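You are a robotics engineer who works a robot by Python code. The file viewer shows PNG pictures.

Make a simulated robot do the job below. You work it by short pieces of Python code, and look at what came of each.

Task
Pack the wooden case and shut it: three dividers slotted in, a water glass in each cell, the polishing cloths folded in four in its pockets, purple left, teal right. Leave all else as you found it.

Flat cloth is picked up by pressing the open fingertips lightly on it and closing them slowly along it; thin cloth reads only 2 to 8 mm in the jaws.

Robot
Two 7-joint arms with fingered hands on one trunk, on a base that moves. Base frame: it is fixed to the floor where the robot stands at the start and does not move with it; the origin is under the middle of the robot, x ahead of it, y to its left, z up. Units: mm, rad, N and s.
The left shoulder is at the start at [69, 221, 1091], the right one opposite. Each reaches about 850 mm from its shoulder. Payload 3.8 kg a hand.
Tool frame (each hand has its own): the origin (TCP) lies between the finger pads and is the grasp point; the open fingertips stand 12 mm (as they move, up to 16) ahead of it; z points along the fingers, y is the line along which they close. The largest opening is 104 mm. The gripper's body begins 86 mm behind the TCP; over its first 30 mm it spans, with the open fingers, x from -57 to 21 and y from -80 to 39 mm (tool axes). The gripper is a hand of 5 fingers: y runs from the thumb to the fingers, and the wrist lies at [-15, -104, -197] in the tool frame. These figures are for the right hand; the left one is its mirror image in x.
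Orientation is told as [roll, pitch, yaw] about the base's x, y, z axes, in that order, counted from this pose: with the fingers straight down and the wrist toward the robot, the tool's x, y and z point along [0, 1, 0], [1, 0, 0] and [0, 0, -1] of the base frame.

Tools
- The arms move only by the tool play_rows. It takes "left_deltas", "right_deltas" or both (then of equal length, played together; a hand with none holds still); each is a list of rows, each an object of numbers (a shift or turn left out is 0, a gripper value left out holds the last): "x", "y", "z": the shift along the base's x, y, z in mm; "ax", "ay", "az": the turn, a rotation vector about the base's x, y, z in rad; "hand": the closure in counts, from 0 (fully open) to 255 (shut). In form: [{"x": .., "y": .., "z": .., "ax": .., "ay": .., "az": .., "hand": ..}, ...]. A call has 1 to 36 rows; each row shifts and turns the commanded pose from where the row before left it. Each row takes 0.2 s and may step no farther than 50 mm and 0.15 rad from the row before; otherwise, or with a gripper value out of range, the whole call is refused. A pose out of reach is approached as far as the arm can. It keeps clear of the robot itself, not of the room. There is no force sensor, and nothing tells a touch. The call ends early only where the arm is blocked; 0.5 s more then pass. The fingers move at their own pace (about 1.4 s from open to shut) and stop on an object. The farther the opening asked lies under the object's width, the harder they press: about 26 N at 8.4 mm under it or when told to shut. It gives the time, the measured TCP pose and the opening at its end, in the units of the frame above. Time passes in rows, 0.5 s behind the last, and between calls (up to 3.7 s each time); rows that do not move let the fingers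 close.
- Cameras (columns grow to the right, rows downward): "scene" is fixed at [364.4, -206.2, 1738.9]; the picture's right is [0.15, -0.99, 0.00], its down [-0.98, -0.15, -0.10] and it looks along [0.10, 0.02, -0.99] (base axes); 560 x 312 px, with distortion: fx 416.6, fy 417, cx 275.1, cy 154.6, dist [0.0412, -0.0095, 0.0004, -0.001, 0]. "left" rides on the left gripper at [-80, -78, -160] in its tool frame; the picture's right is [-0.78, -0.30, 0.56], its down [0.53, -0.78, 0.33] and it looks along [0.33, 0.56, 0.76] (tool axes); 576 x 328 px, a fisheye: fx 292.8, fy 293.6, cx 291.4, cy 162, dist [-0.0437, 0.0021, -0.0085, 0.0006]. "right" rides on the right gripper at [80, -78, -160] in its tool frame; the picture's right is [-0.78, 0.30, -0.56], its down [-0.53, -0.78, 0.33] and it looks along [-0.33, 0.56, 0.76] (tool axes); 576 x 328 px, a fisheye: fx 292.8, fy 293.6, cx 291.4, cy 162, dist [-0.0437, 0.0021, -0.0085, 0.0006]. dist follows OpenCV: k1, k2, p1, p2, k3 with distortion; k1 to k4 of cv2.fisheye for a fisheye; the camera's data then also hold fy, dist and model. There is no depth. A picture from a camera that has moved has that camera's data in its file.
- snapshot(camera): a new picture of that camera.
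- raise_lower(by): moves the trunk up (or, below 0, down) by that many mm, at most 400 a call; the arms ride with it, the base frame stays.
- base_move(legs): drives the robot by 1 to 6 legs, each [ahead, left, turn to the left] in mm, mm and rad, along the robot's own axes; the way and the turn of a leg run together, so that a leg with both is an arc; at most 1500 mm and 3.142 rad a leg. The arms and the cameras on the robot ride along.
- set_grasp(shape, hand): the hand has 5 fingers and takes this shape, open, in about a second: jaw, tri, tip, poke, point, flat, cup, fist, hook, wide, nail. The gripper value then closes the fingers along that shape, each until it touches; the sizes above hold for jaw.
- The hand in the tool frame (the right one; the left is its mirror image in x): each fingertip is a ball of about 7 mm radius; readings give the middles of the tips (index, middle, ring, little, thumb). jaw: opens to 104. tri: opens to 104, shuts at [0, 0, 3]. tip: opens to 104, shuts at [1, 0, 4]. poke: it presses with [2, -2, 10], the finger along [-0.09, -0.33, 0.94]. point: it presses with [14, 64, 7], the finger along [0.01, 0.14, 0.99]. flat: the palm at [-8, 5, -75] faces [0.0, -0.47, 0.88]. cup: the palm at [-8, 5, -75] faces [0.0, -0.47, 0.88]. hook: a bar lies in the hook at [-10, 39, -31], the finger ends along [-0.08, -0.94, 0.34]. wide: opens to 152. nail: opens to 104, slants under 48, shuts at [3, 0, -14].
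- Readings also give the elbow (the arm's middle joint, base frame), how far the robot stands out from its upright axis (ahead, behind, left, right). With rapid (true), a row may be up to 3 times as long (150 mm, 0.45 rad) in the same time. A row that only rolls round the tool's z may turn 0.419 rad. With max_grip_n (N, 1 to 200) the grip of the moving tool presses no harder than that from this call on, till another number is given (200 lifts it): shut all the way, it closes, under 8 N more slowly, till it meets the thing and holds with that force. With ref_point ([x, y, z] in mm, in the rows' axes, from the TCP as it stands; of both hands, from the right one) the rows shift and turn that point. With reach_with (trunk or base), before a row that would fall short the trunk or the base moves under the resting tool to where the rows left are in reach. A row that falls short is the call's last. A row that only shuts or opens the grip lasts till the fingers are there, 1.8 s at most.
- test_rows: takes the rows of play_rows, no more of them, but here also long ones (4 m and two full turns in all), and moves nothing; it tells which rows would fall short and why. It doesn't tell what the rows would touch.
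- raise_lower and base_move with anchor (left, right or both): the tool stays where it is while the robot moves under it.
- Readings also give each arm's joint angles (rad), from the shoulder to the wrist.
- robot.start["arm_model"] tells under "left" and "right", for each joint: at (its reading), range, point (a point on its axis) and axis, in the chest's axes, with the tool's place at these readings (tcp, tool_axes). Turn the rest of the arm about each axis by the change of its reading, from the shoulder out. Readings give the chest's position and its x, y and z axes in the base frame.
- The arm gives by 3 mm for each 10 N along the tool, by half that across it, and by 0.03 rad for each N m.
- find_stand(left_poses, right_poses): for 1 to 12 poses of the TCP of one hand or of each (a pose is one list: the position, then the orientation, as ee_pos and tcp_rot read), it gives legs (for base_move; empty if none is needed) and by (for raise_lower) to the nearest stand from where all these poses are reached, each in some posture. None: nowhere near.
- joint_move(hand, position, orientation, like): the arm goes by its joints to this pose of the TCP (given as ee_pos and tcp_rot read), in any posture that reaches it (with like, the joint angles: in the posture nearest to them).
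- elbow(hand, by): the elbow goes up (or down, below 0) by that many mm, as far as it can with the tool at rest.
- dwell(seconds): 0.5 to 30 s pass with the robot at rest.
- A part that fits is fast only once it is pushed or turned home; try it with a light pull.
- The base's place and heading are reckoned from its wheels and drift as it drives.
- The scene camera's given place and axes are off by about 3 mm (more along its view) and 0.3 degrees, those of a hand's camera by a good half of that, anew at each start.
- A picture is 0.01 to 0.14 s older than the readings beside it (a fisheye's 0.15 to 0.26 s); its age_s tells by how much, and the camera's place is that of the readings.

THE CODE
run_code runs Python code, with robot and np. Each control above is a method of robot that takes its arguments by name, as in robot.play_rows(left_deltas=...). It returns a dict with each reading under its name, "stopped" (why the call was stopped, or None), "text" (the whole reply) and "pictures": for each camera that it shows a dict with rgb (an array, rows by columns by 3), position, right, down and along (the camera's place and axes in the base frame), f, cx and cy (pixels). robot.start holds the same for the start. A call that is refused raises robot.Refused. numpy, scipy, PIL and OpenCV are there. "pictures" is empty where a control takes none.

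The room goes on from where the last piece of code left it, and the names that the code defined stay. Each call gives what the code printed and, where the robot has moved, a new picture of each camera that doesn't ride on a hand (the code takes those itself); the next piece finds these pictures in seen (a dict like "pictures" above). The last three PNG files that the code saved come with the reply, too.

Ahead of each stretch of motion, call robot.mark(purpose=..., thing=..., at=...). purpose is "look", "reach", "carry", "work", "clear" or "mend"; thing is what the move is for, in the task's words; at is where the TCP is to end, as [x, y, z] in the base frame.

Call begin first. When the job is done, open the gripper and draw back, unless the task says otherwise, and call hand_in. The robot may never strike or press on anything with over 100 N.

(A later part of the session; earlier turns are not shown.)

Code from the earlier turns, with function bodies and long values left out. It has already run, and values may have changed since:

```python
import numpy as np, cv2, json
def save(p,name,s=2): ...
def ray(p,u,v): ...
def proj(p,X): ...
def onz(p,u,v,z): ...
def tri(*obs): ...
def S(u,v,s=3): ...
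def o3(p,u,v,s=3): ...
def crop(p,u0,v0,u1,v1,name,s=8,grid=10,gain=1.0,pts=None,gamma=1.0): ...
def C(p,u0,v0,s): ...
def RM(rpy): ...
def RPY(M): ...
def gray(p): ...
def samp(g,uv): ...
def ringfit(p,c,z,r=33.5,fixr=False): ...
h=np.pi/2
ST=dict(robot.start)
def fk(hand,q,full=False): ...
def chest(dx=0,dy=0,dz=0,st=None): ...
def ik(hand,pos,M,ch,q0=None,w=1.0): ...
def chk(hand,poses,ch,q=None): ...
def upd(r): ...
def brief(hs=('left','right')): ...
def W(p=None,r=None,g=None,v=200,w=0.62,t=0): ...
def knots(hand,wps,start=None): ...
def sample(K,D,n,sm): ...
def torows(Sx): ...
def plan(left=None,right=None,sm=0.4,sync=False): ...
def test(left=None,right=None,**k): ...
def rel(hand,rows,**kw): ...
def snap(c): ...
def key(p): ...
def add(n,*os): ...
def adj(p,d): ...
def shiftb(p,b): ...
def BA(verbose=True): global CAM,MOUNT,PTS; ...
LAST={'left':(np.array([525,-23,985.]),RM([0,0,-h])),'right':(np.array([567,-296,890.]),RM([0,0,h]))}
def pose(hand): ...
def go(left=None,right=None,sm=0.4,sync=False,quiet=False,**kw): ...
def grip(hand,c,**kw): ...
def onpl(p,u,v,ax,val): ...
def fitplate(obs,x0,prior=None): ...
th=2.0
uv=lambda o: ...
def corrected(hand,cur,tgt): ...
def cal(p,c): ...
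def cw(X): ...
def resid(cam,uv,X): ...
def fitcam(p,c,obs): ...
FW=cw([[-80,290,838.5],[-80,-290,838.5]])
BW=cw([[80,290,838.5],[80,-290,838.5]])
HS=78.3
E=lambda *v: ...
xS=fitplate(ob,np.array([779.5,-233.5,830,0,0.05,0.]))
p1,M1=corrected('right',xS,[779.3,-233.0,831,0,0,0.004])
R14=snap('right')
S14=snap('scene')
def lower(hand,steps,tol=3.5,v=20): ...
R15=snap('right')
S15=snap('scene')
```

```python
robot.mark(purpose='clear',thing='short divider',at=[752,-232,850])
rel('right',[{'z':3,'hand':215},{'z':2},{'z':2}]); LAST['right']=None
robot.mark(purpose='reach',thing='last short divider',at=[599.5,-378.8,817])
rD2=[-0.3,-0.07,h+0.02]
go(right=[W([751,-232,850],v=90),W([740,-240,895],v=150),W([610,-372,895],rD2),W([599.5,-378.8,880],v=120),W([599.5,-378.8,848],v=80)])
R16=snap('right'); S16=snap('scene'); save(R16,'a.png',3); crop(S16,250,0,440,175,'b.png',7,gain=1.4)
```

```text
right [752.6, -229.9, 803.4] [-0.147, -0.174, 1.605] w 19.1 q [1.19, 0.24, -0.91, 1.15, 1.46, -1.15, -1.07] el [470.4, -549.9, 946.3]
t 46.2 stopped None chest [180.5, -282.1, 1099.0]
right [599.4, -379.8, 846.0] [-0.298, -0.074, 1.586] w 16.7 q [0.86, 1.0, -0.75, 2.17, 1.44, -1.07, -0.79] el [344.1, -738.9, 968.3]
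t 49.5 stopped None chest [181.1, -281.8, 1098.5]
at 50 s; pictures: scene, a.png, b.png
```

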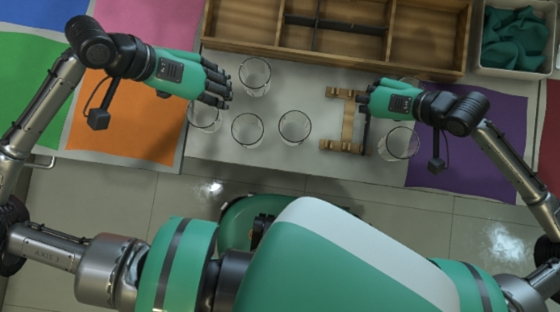

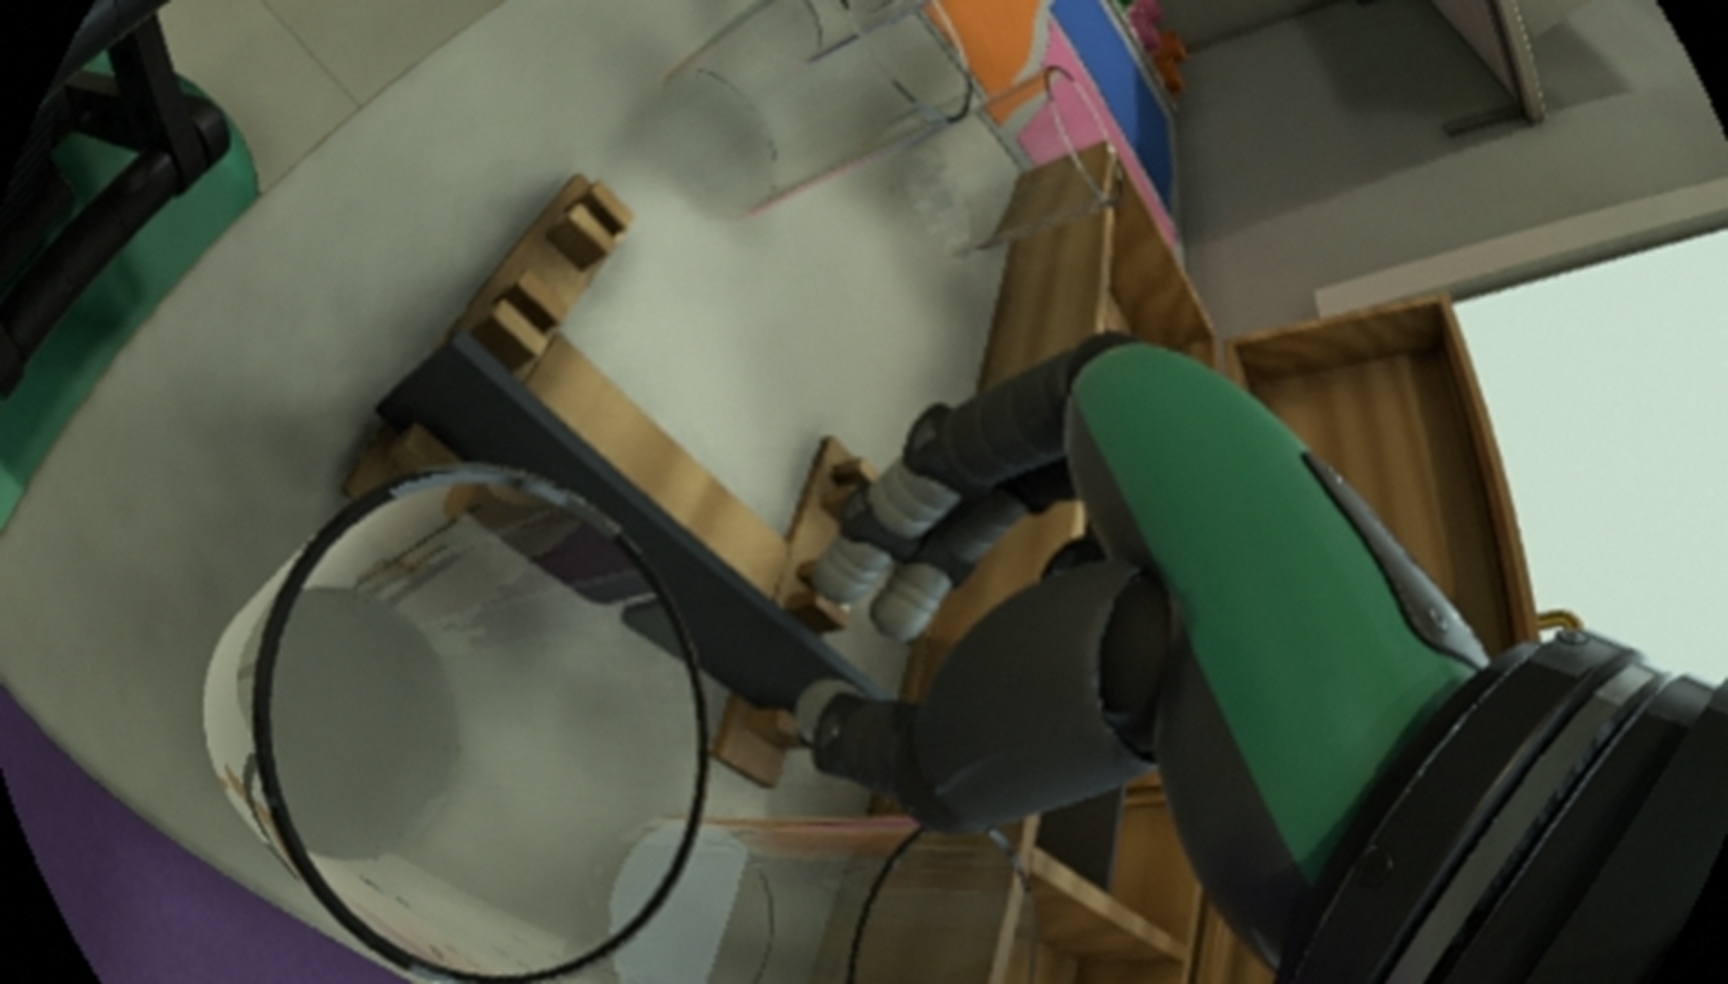

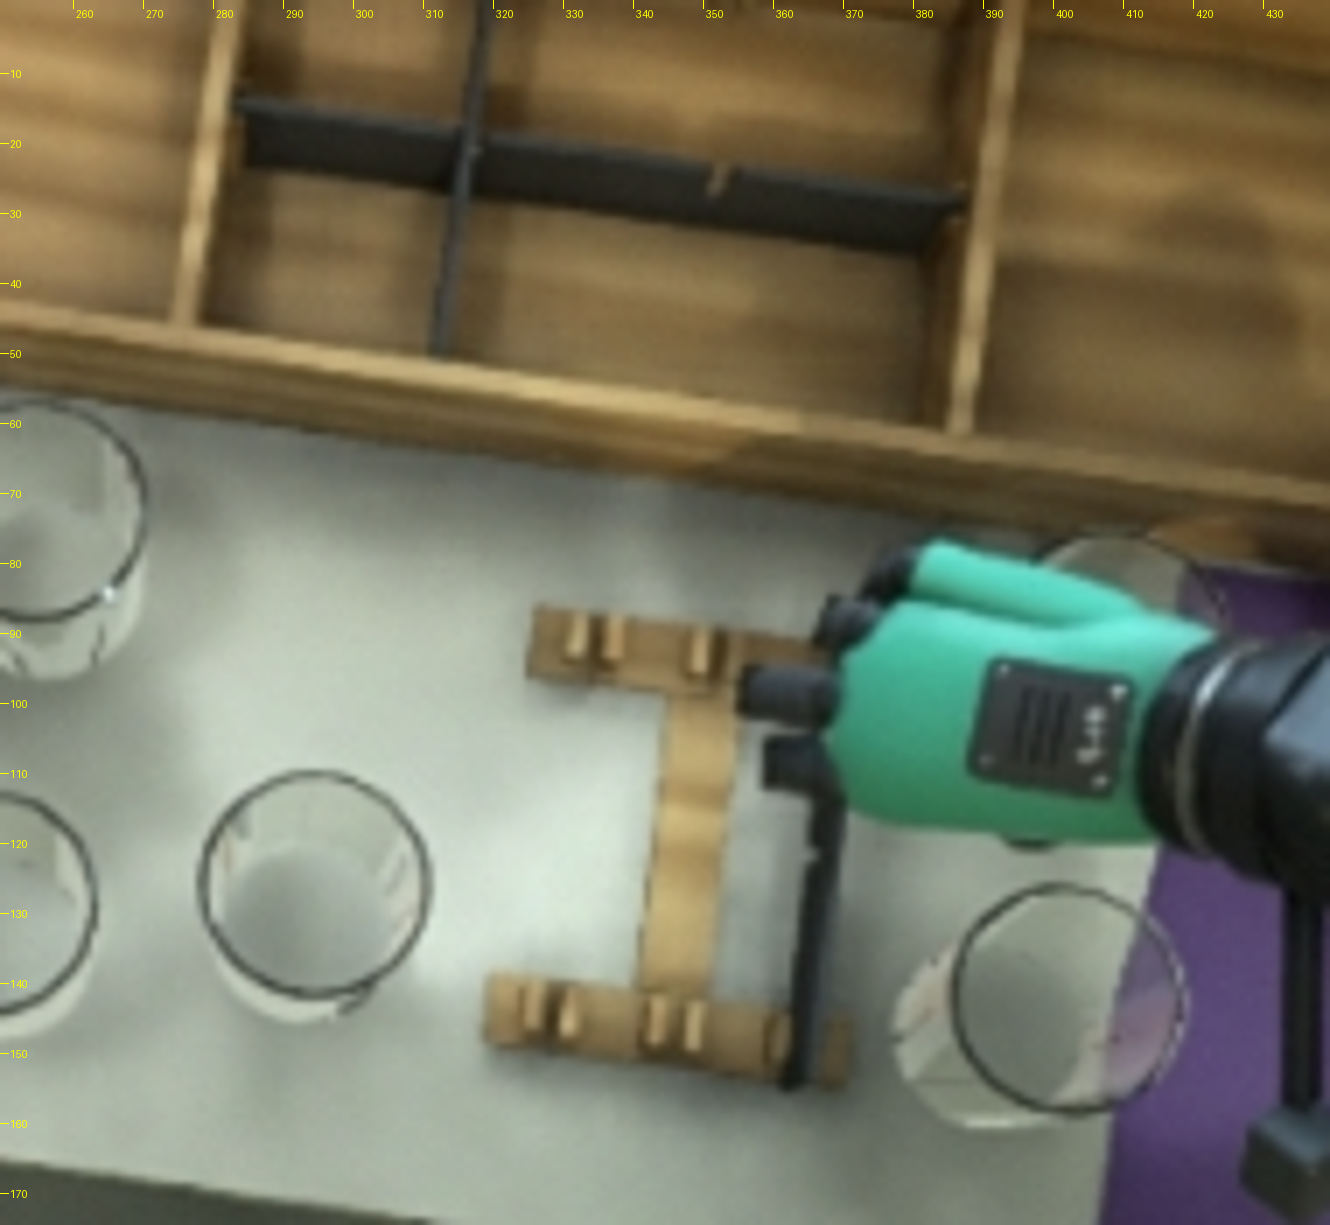

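```python
c16=cal(R16,'right')
A=onz(*o3(c16,460,338),827); B=onz(*o3(c16,875,690),827); print(A,B)
yg=A[1]+(B[1]-A[1])*(599.5-A[0])/(B[0]-A[0]); print(yg)
yg=0.5*(yg-378.8)
go(right=[W([599.5,yg,817],rD2,v=50)])
grip('right',255)
robot.mark(purpose='carry',thing='last short divider',at=[808,-314,817])
go(right=[W([599.5,yg,850],v=70),W([603,-372,900],v=120),W([800,-316,897],[-0.3,-0.1,h]),W([807.8,-314.3,878],v=80)])
R17=snap('right'); S17=snap('scene'); save(R17,'a.png',3); crop(S17,250,0,440,175,'b.png',7,gain=1.4)
```

```text
[ 495.15805276 -377.36545107  827.        ] [ 630.92496697 -374.00573615  827.        ]
-374.78338459915705
right [599.1, -380.3, 817.2] [-0.298, -0.074, 1.586] w 16.7 q [0.81, 1.0, -0.78, 2.15, 1.4, -1.02, -0.82] el [336.2, -737.7, 955.8]
t 51.1 stopped None chest [181.1, -281.8, 1098.5]
right [599.2, -380.0, 817.0] [-0.298, -0.074, 1.586] w 0.1 q [0.81, 0.99, -0.78, 2.15, 1.4, -1.02, -0.82] el [336.2, -737.7, 955.8]
t 52.9 stopped None chest [181.1, -281.8, 1098.5]
[[11.1, 6.8, 3.9], [-9.3, 5.7, 4.0], [-25.0, -6.8, -61.5], [-35.9, -8.1, -67.2], [0.9, -7.4, 2.3]]
right [807.7, -312.1, 878.0] [-0.302, -0.101, 1.573] w 0.1 q [1.32, 0.36, -0.85, 1.18, 1.44, -1.22, -1.12] el [480.8, -587.9, 983.0]
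t 56.2 stopped None chest [181.3, -281.8, 1098.1]
at 56 s; pictures: scene, a.png, b.png
```

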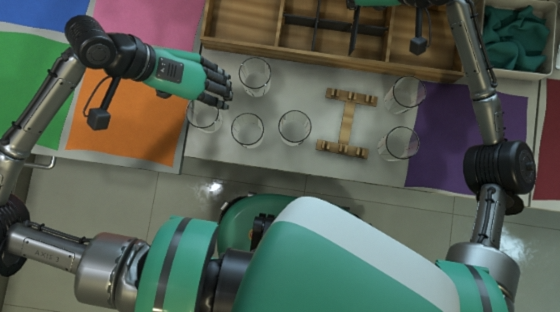

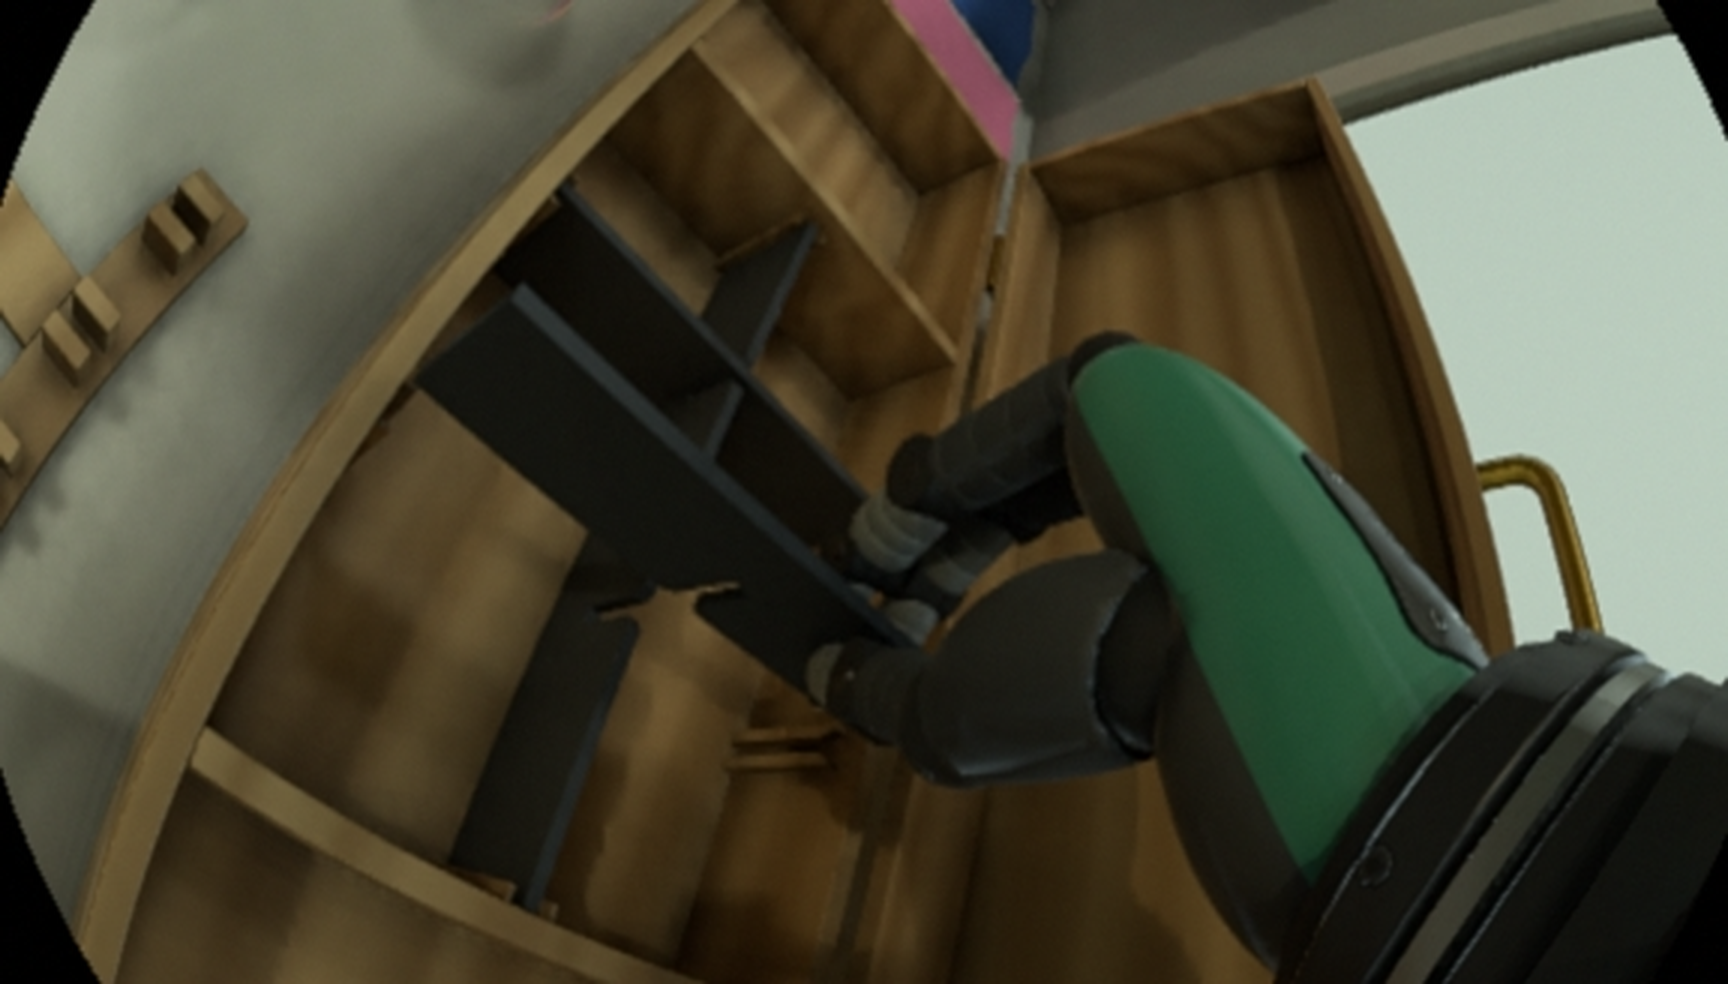

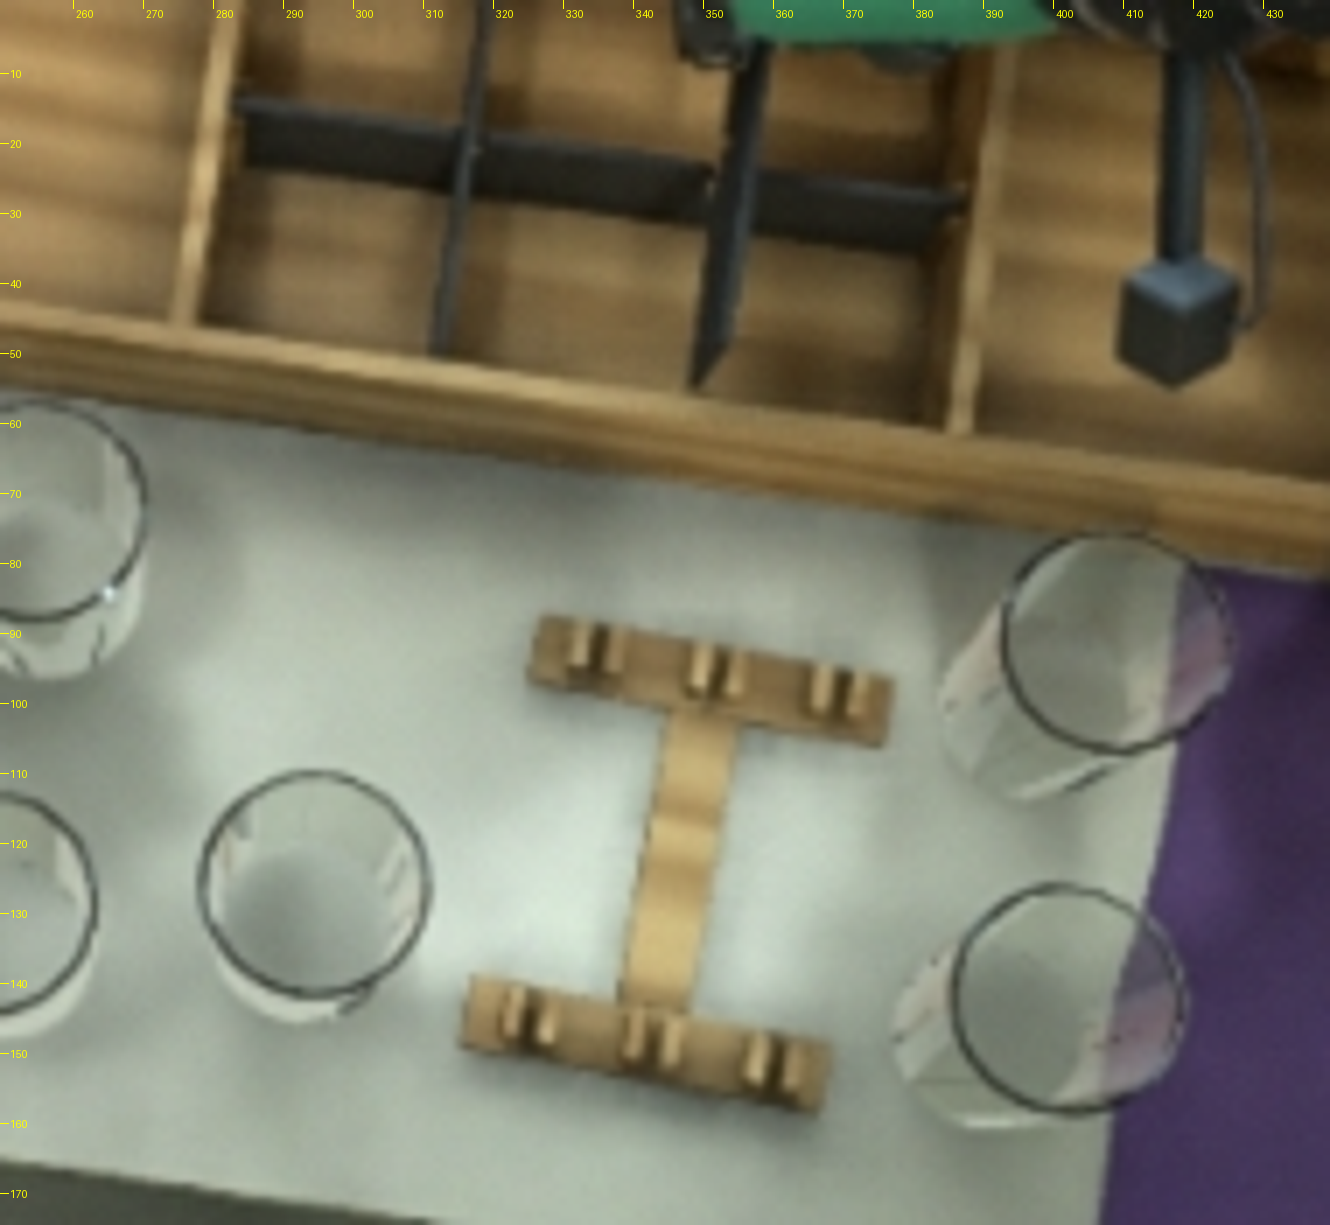

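```python
crop(R17,110,50,310,230,'a.png',7,gain=2.4,gamma=0.75)
crop(R17,180,180,320,328,'b.png',9,gain=2.6,gamma=0.75)
crop(S17,320,0,390,65,'c.png',16,gain=1.8)
```

```text
at 56 s; pictures: a.png, b.png, c.png
```

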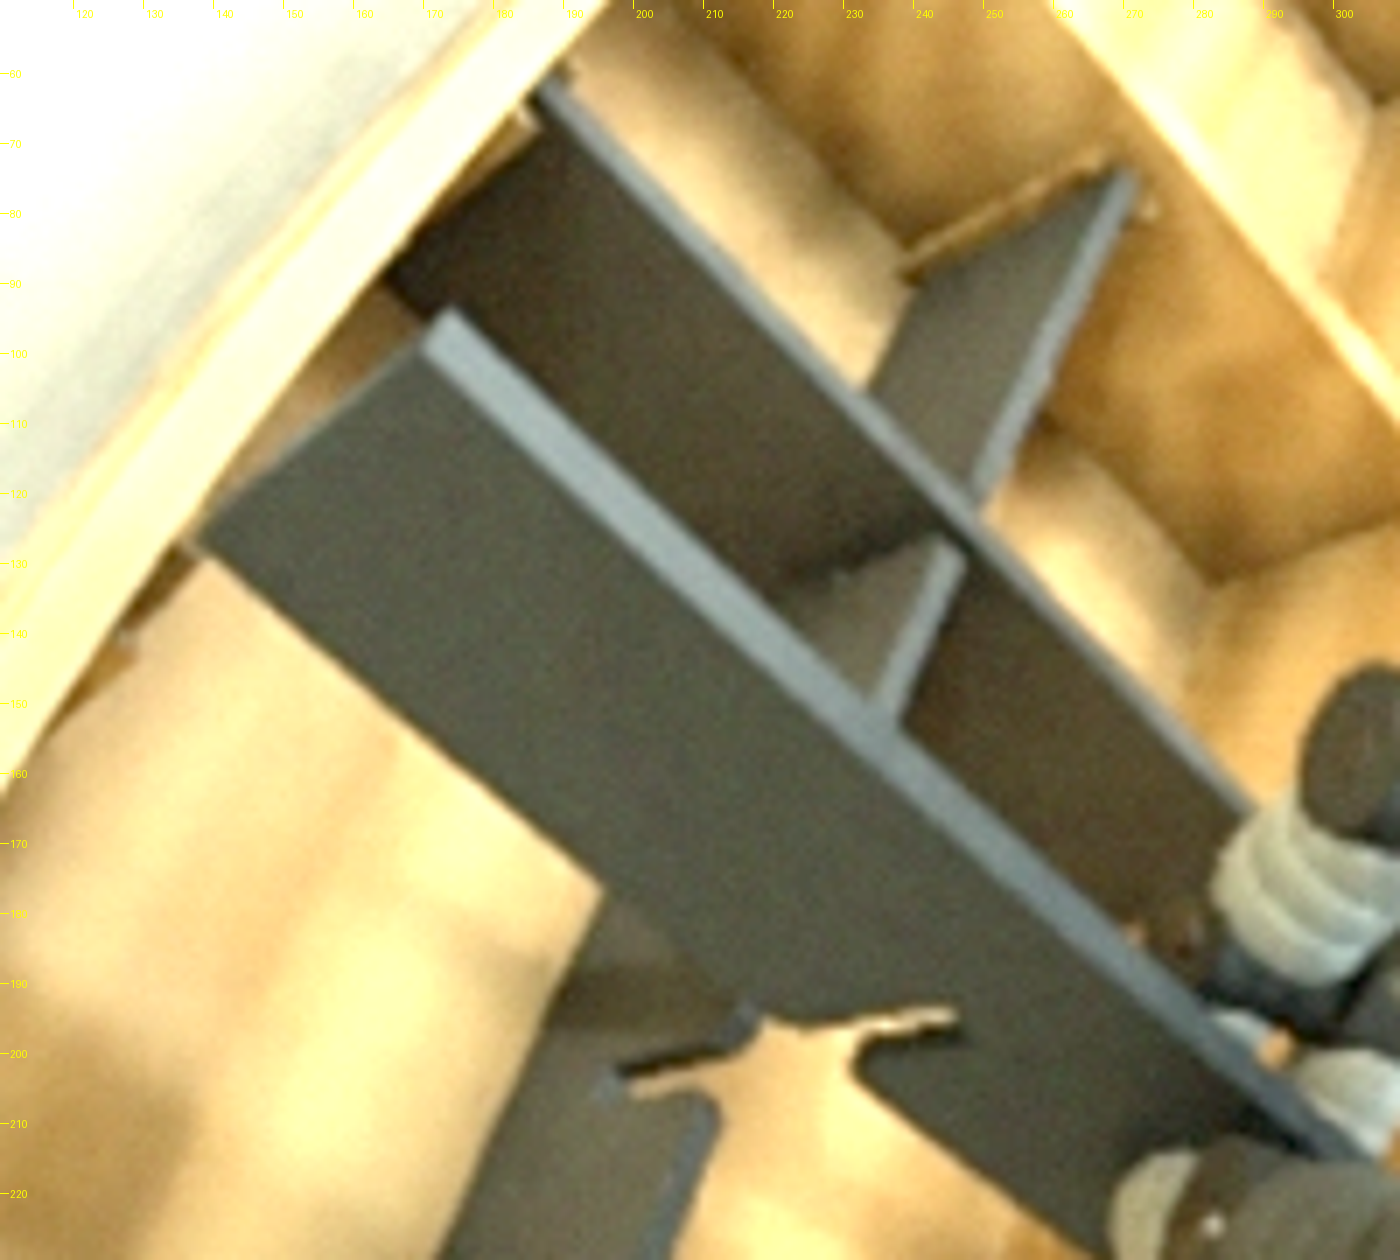

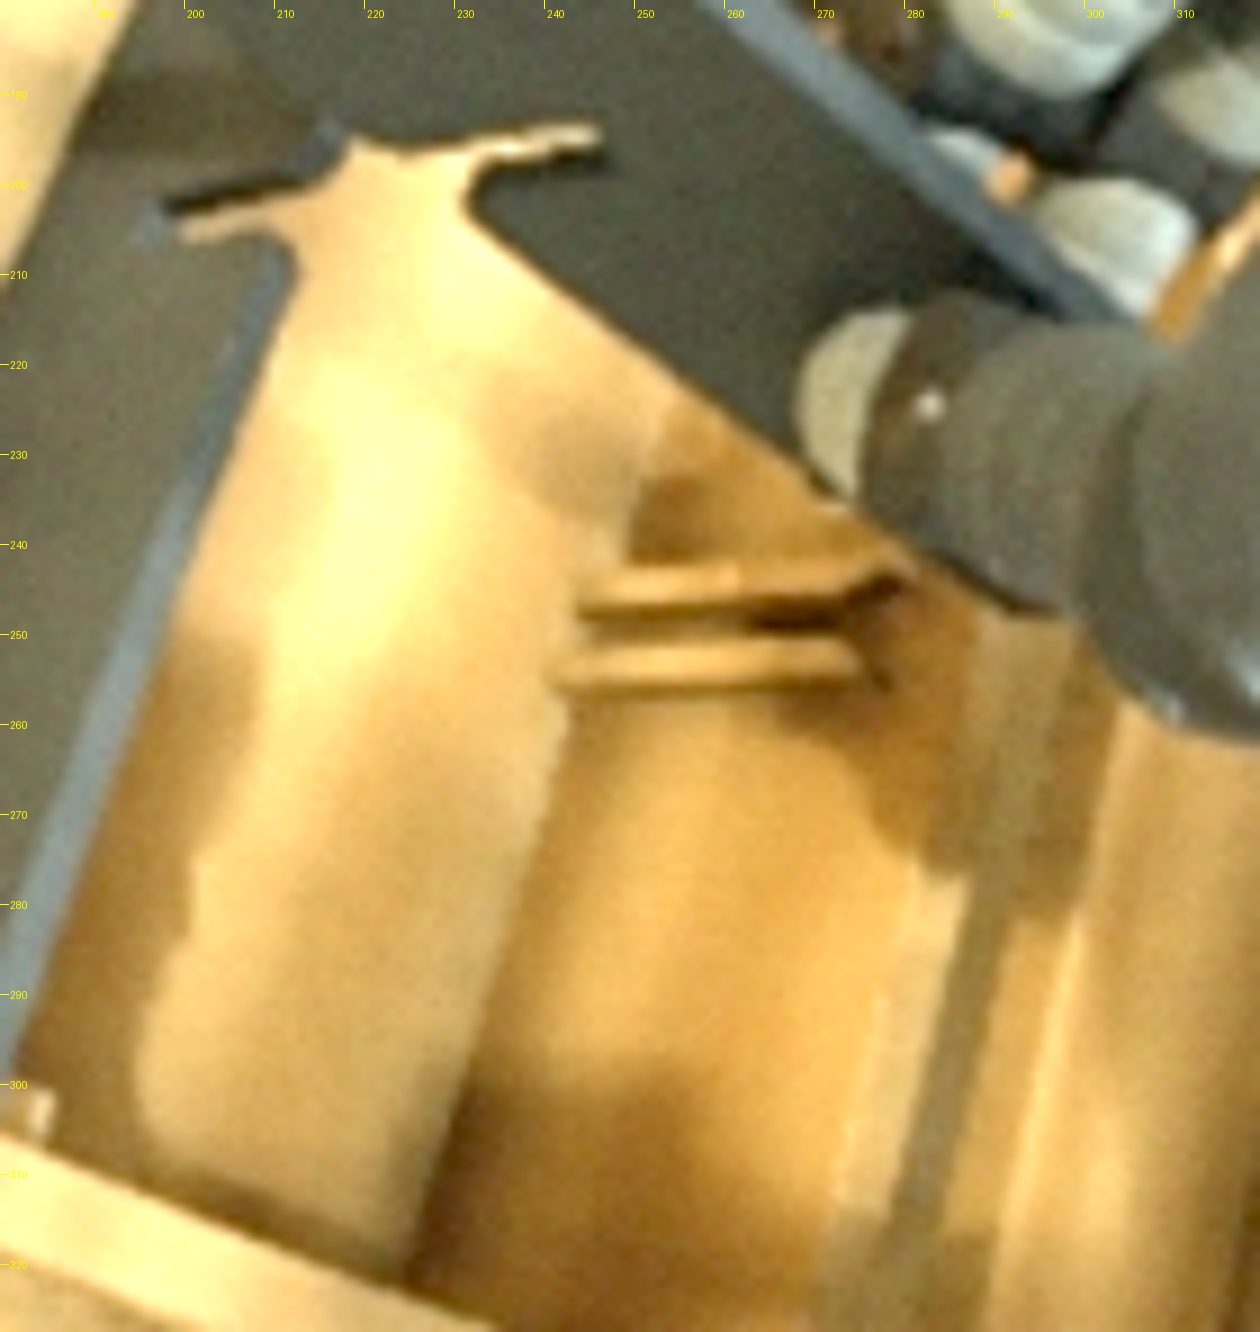

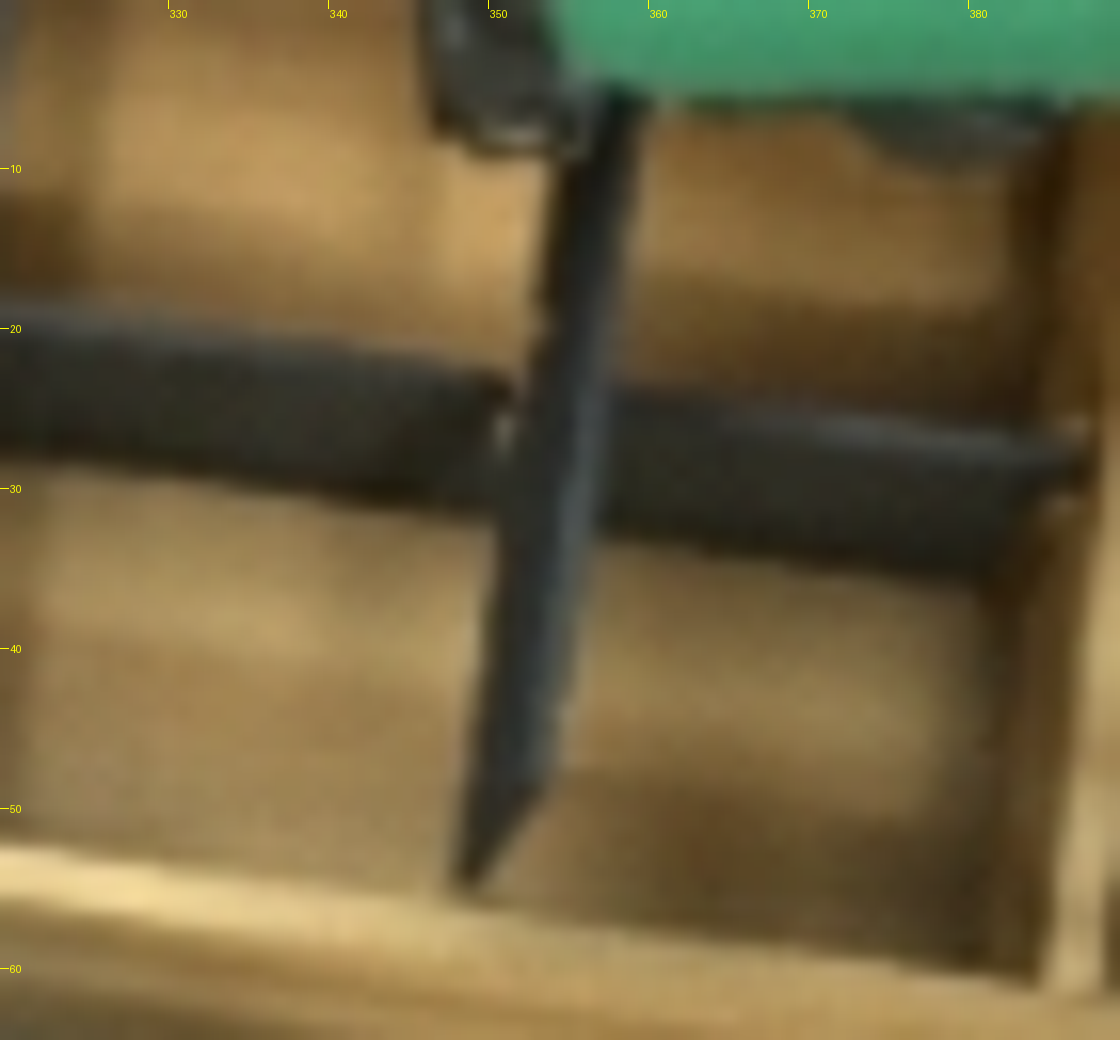

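```python
a=C(R17,110,50,7); b=C(R17,180,180,9); s=C(S17,320,0,16)
RP=cw([[-80,-120.6,838.5],[80,-120.6,838.5]]); LP=cw([[-80,120.6,838.5],[80,120.6,838.5]])
c17=fitcam(R17,'right',[(o3(R17,207,727),cw([-80,-120.6,838.5])),(o3(R17,693,48),cw([-80,120.6,838.5])),(o3(R17,955,362),cw([80,120.6,838.5])),(a(0,795),FW),(a(612,0),FW),(b(0,1135),RP),(b(490,1325),RP),(b(978,625),BW),(b(845,1130),BW)])
for nm,o in dict(f1=a(185,548),f2=a(125,640),b1=b(905,570),b2=b(880,682),lg=a(1125,172),lg2=b(0,1040)).items(): print(nm,onz(c17,*o[1:],830).round(1))
print('slot',onpl(c17,*a(615,1088)[1:],0,779.8),'groove',onpl(c17,*b(700,628)[1:],0,856))
obs17=[(c17,uv(a(420,345)),[-HS,-th,45],1),(c17,uv(a(450,308)),[-HS,th,45],1),(c17,uv(a(197,538)),[-HS,-th,0],1),(c17,uv(a(605,885)),E([-HS,-th,0],[HS,-th,0]),1),(c17,uv(b(800,468)),E([-HS,-th,0],[HS,-th,0]),1),(c17,uv(b(1015,615)),[HS,-th,0],.7),(c17,uv(a(1355,1160)),E([-HS,th,45],[HS,th,45]),1),(c17,uv(a(965,1025)),E([0,-th,10],[0,-th,35]),1),
(CAM['sc'],uv(s(465,885)),[-HS,0,0],1),(CAM['sc'],uv(s(545,775)),[-HS,0,45],1),(CAM['sc'],uv(s(615,250)),E([-HS,0,45],[HS,0,45]),1.5)]
xS=fitplate(obs17,np.array([779.5,-314,843,0,0.0,0.])); print(xS.round(3))
xS1=fitplate(obs17[:8],np.array([779.5,-314,843,0,0.0,0.])); print(xS1.round(3))
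```

```text
cam res [-0.5 -0.4 -0.9 -0.6  0.4  1.1  0.7 -0.3  0.3 -0.1 -0.1  0.3] corr [-1.058 -0.329 -0.863 -0.003 -0.002 -0.   ]
f1 [ 702.  -309.6  830. ]
f2 [ 702.3 -320.9  830. ]
b1 [ 857.1 -308.1  830. ]
b2 [ 857.8 -320.1  830. ]
lg [ 776.4 -155.3  830. ]
lg2 [ 780.8 -387.3  830. ]
slot [ 779.8        -313.35588515  806.6987593 ] groove [ 856.         -313.967347    804.82753145]
res [-0.   0.5 -0.   0.3  0.2 -0.6  0.  -0.5 -0.6  0.5  1.2 -0.1 -0.3  0.5 -0.1  0.6 -0.3]
[ 779.073 -312.58   843.49     0.081   -0.014    0.001]
res [-0.2  0.4 -0.2  0.3  0.2 -0.7  0.  -0.5 -0.6  0.6  1.2 -0. ]
[ 779.113 -312.517  843.394    0.082   -0.016   -0.001]
at 56 s; pictures: none, as the robot has not moved
```

```python
p1,M1=corrected('right',xS,[779.4,-314.4,840,0,0,0.007]); print(p1,RPY(M1))
go(right=[W(p1,M1,v=20,w=0.2)])
R18=snap('right'); S18=snap('scene')
crop(R18,110,50,310,230,'a.png',7,gain=2.4,gamma=0.75)
crop(R18,180,180,320,328,'b.png',9,gain=2.6,gamma=0.75)
crop(S18,320,0,390,65,'c.png',16,gain=1.8)
```

```text
[ 808.55071478 -312.29797919  874.06461619] [-0.28686937 -0.01984788  1.5769587 ]
right [808.6, -311.3, 872.5] [-0.291, -0.019, 1.573] w 0.1 q [1.36, 0.33, -0.89, 1.14, 1.39, -1.25, -1.09] el [484.3, -581.5, 991.7]
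t 57.6 stopped None chest [181.3, -281.9, 1098.1]
at 58 s; pictures: scene, a.png, b.png, c.png
```

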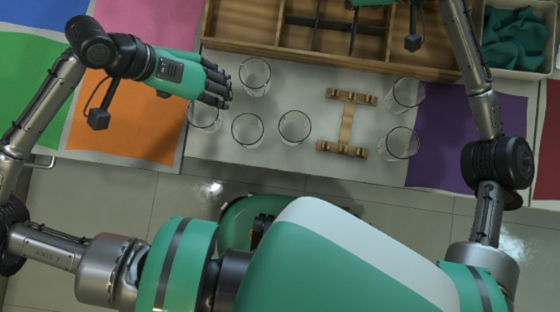

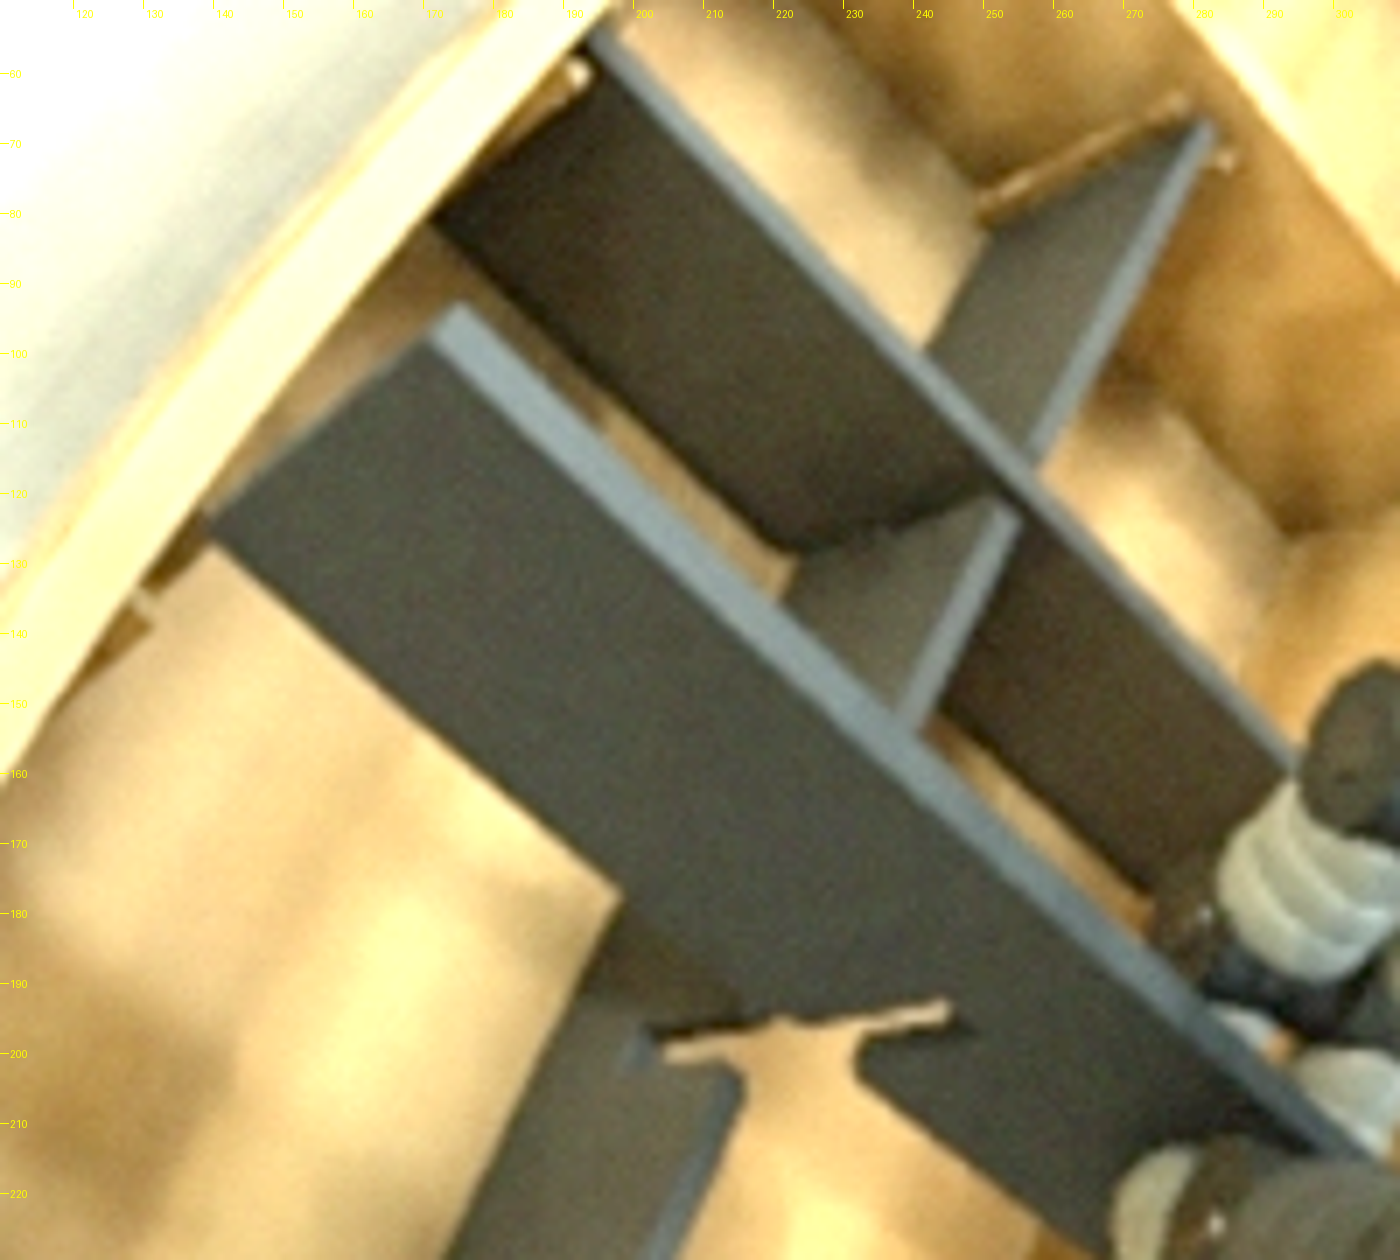

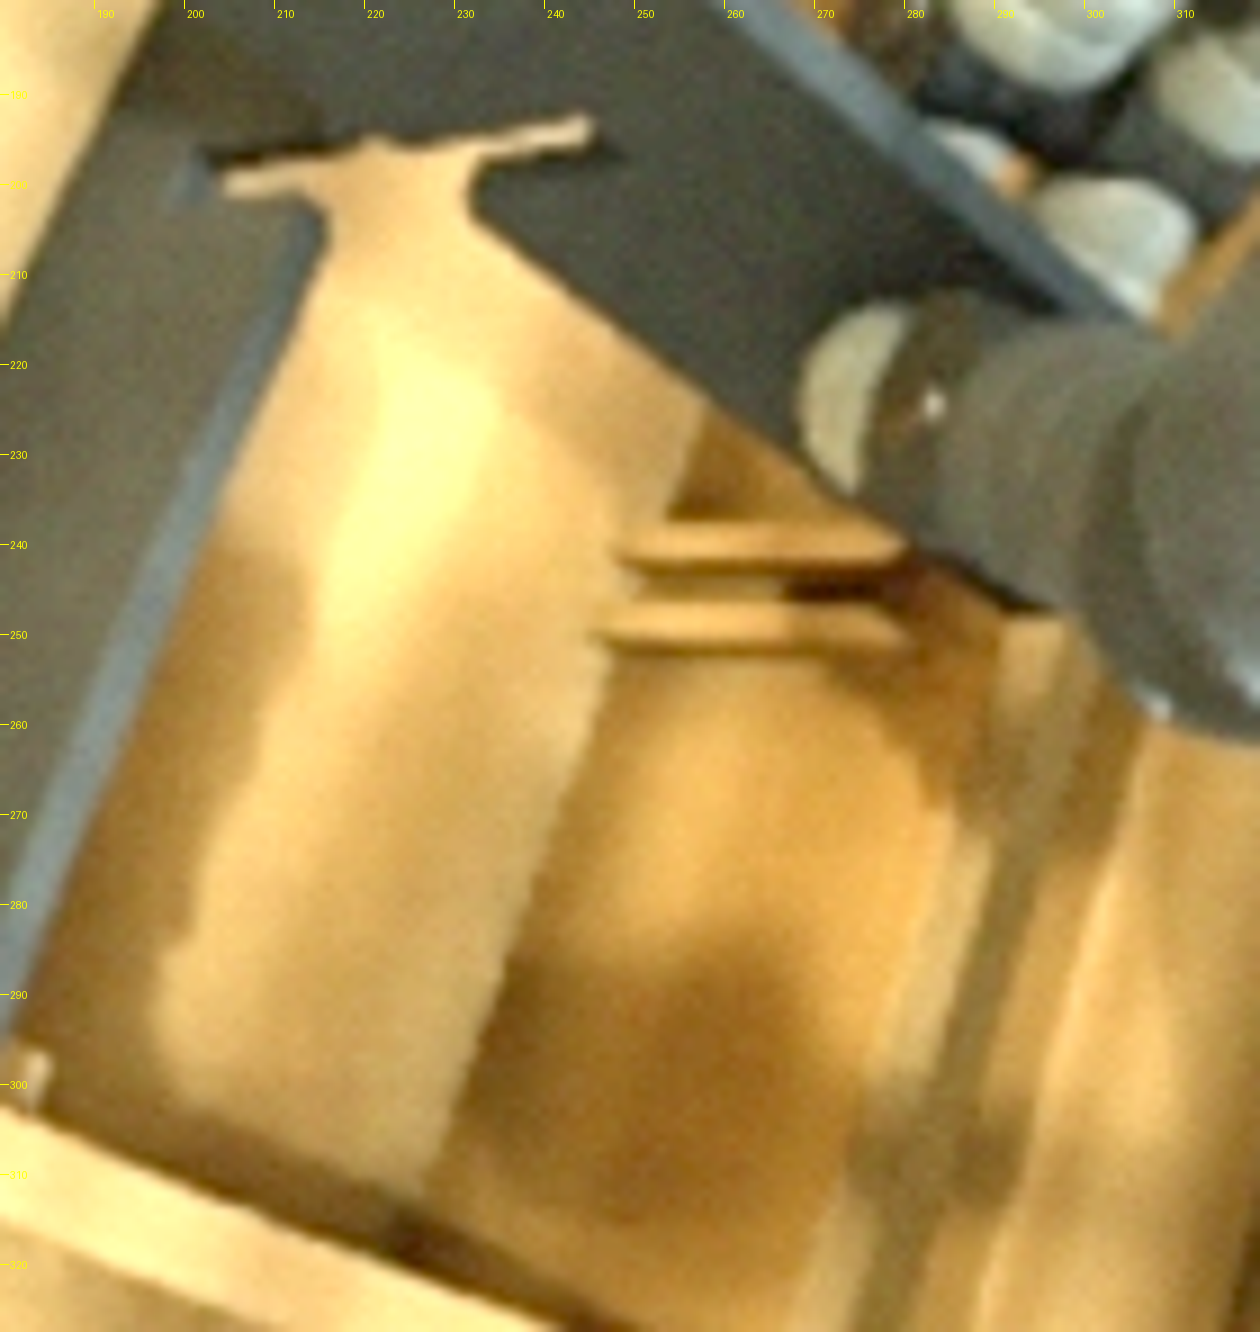

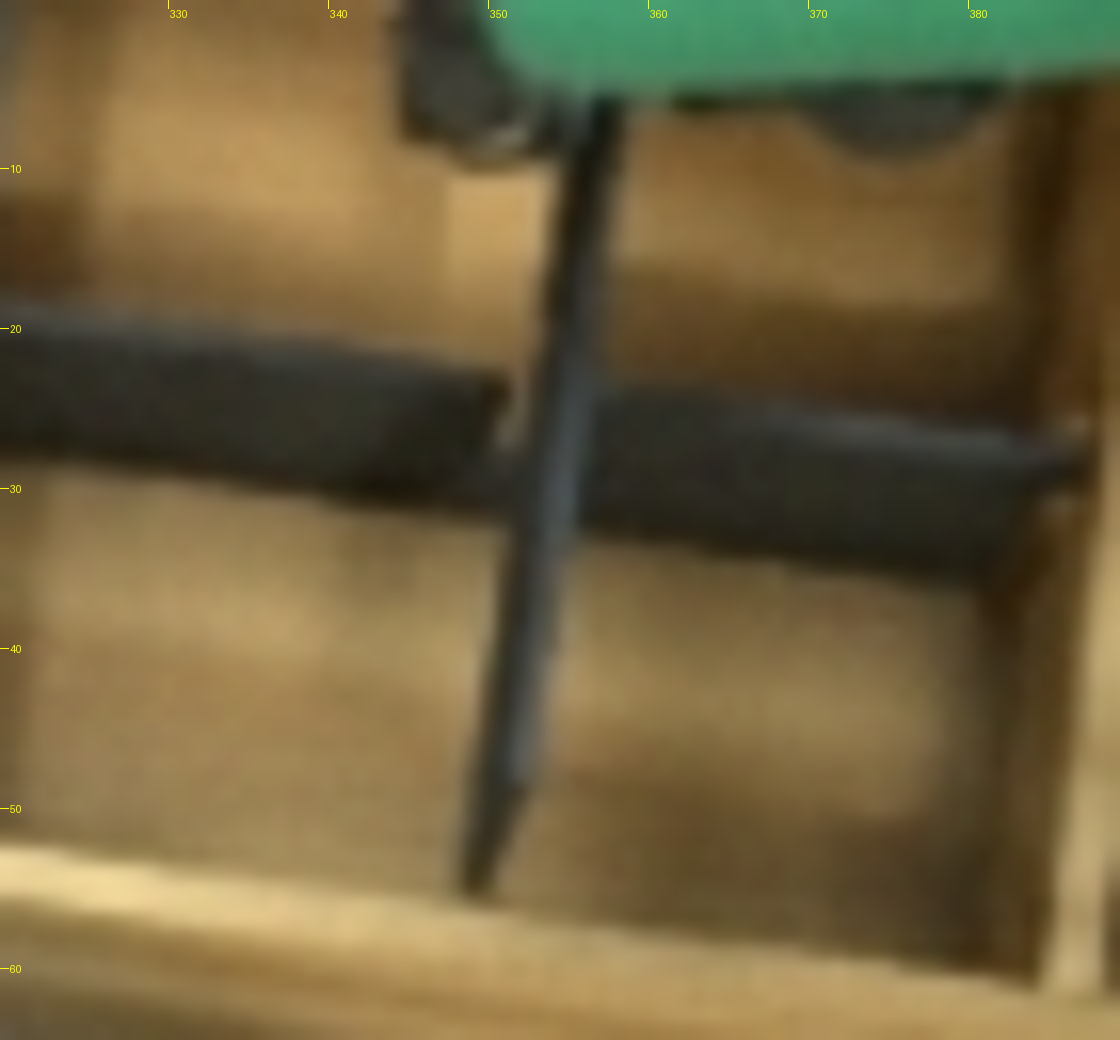

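```python
a=C(R18,110,50,7); b=C(R18,180,180,9); s=C(S18,320,0,16)
c18=fitcam(R18,'right',[(a(0,790),FW),(a(615,0),FW),(b(0,1108),RP),(b(545,1328),RP),(b(1003,625),BW),(b(790,1328),BW),(a(1170,0),LP),(a(1400,275),LP),(a(147,603),E([690,-321,830],[710,-320.8,830])),(b(760,590),E([856,-314,786],[856,-314,830]))])
ob=[(c18,uv(a(430,340)),[-HS,-th,45],1),(c18,uv(a(460,301)),[-HS,th,45],1),(c18,uv(a(202,533)),[-HS,-th,0],1),(c18,uv(a(622,897)),E([-HS,-th,0],[HS,-th,0]),1),(c18,uv(b(800,468)),E([-HS,-th,0],[HS,-th,0]),1),(c18,uv(b(1012,613)),[HS,-th,0],.7),(c18,uv(a(1360,1160)),E([-HS,th,45],[HS,th,45]),1),
(CAM['sc'],uv(s(475,895)),[-HS,0,0],1),(CAM['sc'],uv(s(522,780)),[-HS,0,45],1),(CAM['sc'],uv(s(592,250)),E([-HS,0,45],[HS,0,45]),1.5)]
xS=fitplate(ob,np.array([779.5,-314,843,0,0.0,0.])); print(xS.round(3))
p1,M1=corrected('right',xS,[779.4,-314.4,836,0,0,0.007]); print(p1,RPY(M1))
if np.linalg.norm(xS[:2]-[779.4,-314.4])<2 and np.abs(xS[3:]-[0,0,.007]).max()<0.025:
    go(right=[W(p1+[0,0,3],M1,v=10,w=.1),W(p1+[0,0,-17],v=20)])
    print(LAST['right'][0])
    R19=snap('right')
    crop(R19,110,50,310,230,'a.png',7,gain=2.4,gamma=0.75)
    crop(R19,180,180,320,328,'b.png',9,gain=2.6,gamma=0.75)
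```

```text
cam res [ 0.  -0.2 -0.   0.2  0.6 -0.7  0.8 -0.1 -0.8 -0.1] corr [-1.782  1.162 -1.888  0.002 -0.001  0.001]
res [-0.1  0.3 -0.1  0.5 -0.1 -0.5  0.2 -0.5 -0.6  0.6  1.2 -0.6  0.  -0.  -0.1 -0.3]
[ 779.845 -313.831  839.502   -0.004    0.001    0.   ]
[ 808.06403651 -312.40301701  869.98564141] [-0.28998379 -0.02321503  1.58206424]
right [806.8, -313.1, 856.1] [-0.3, -0.029, 1.583] w 0.1 q [1.32, 0.34, -0.89, 1.15, 1.39, -1.23, -1.13] el [482.3, -577.6, 982.0]
t 59.5 stopped None chest [180.3, -282.5, 1098.5]
[ 808.06403651 -312.40301701  852.98564141]
at 60 s; pictures: scene, a.png, b.png
```

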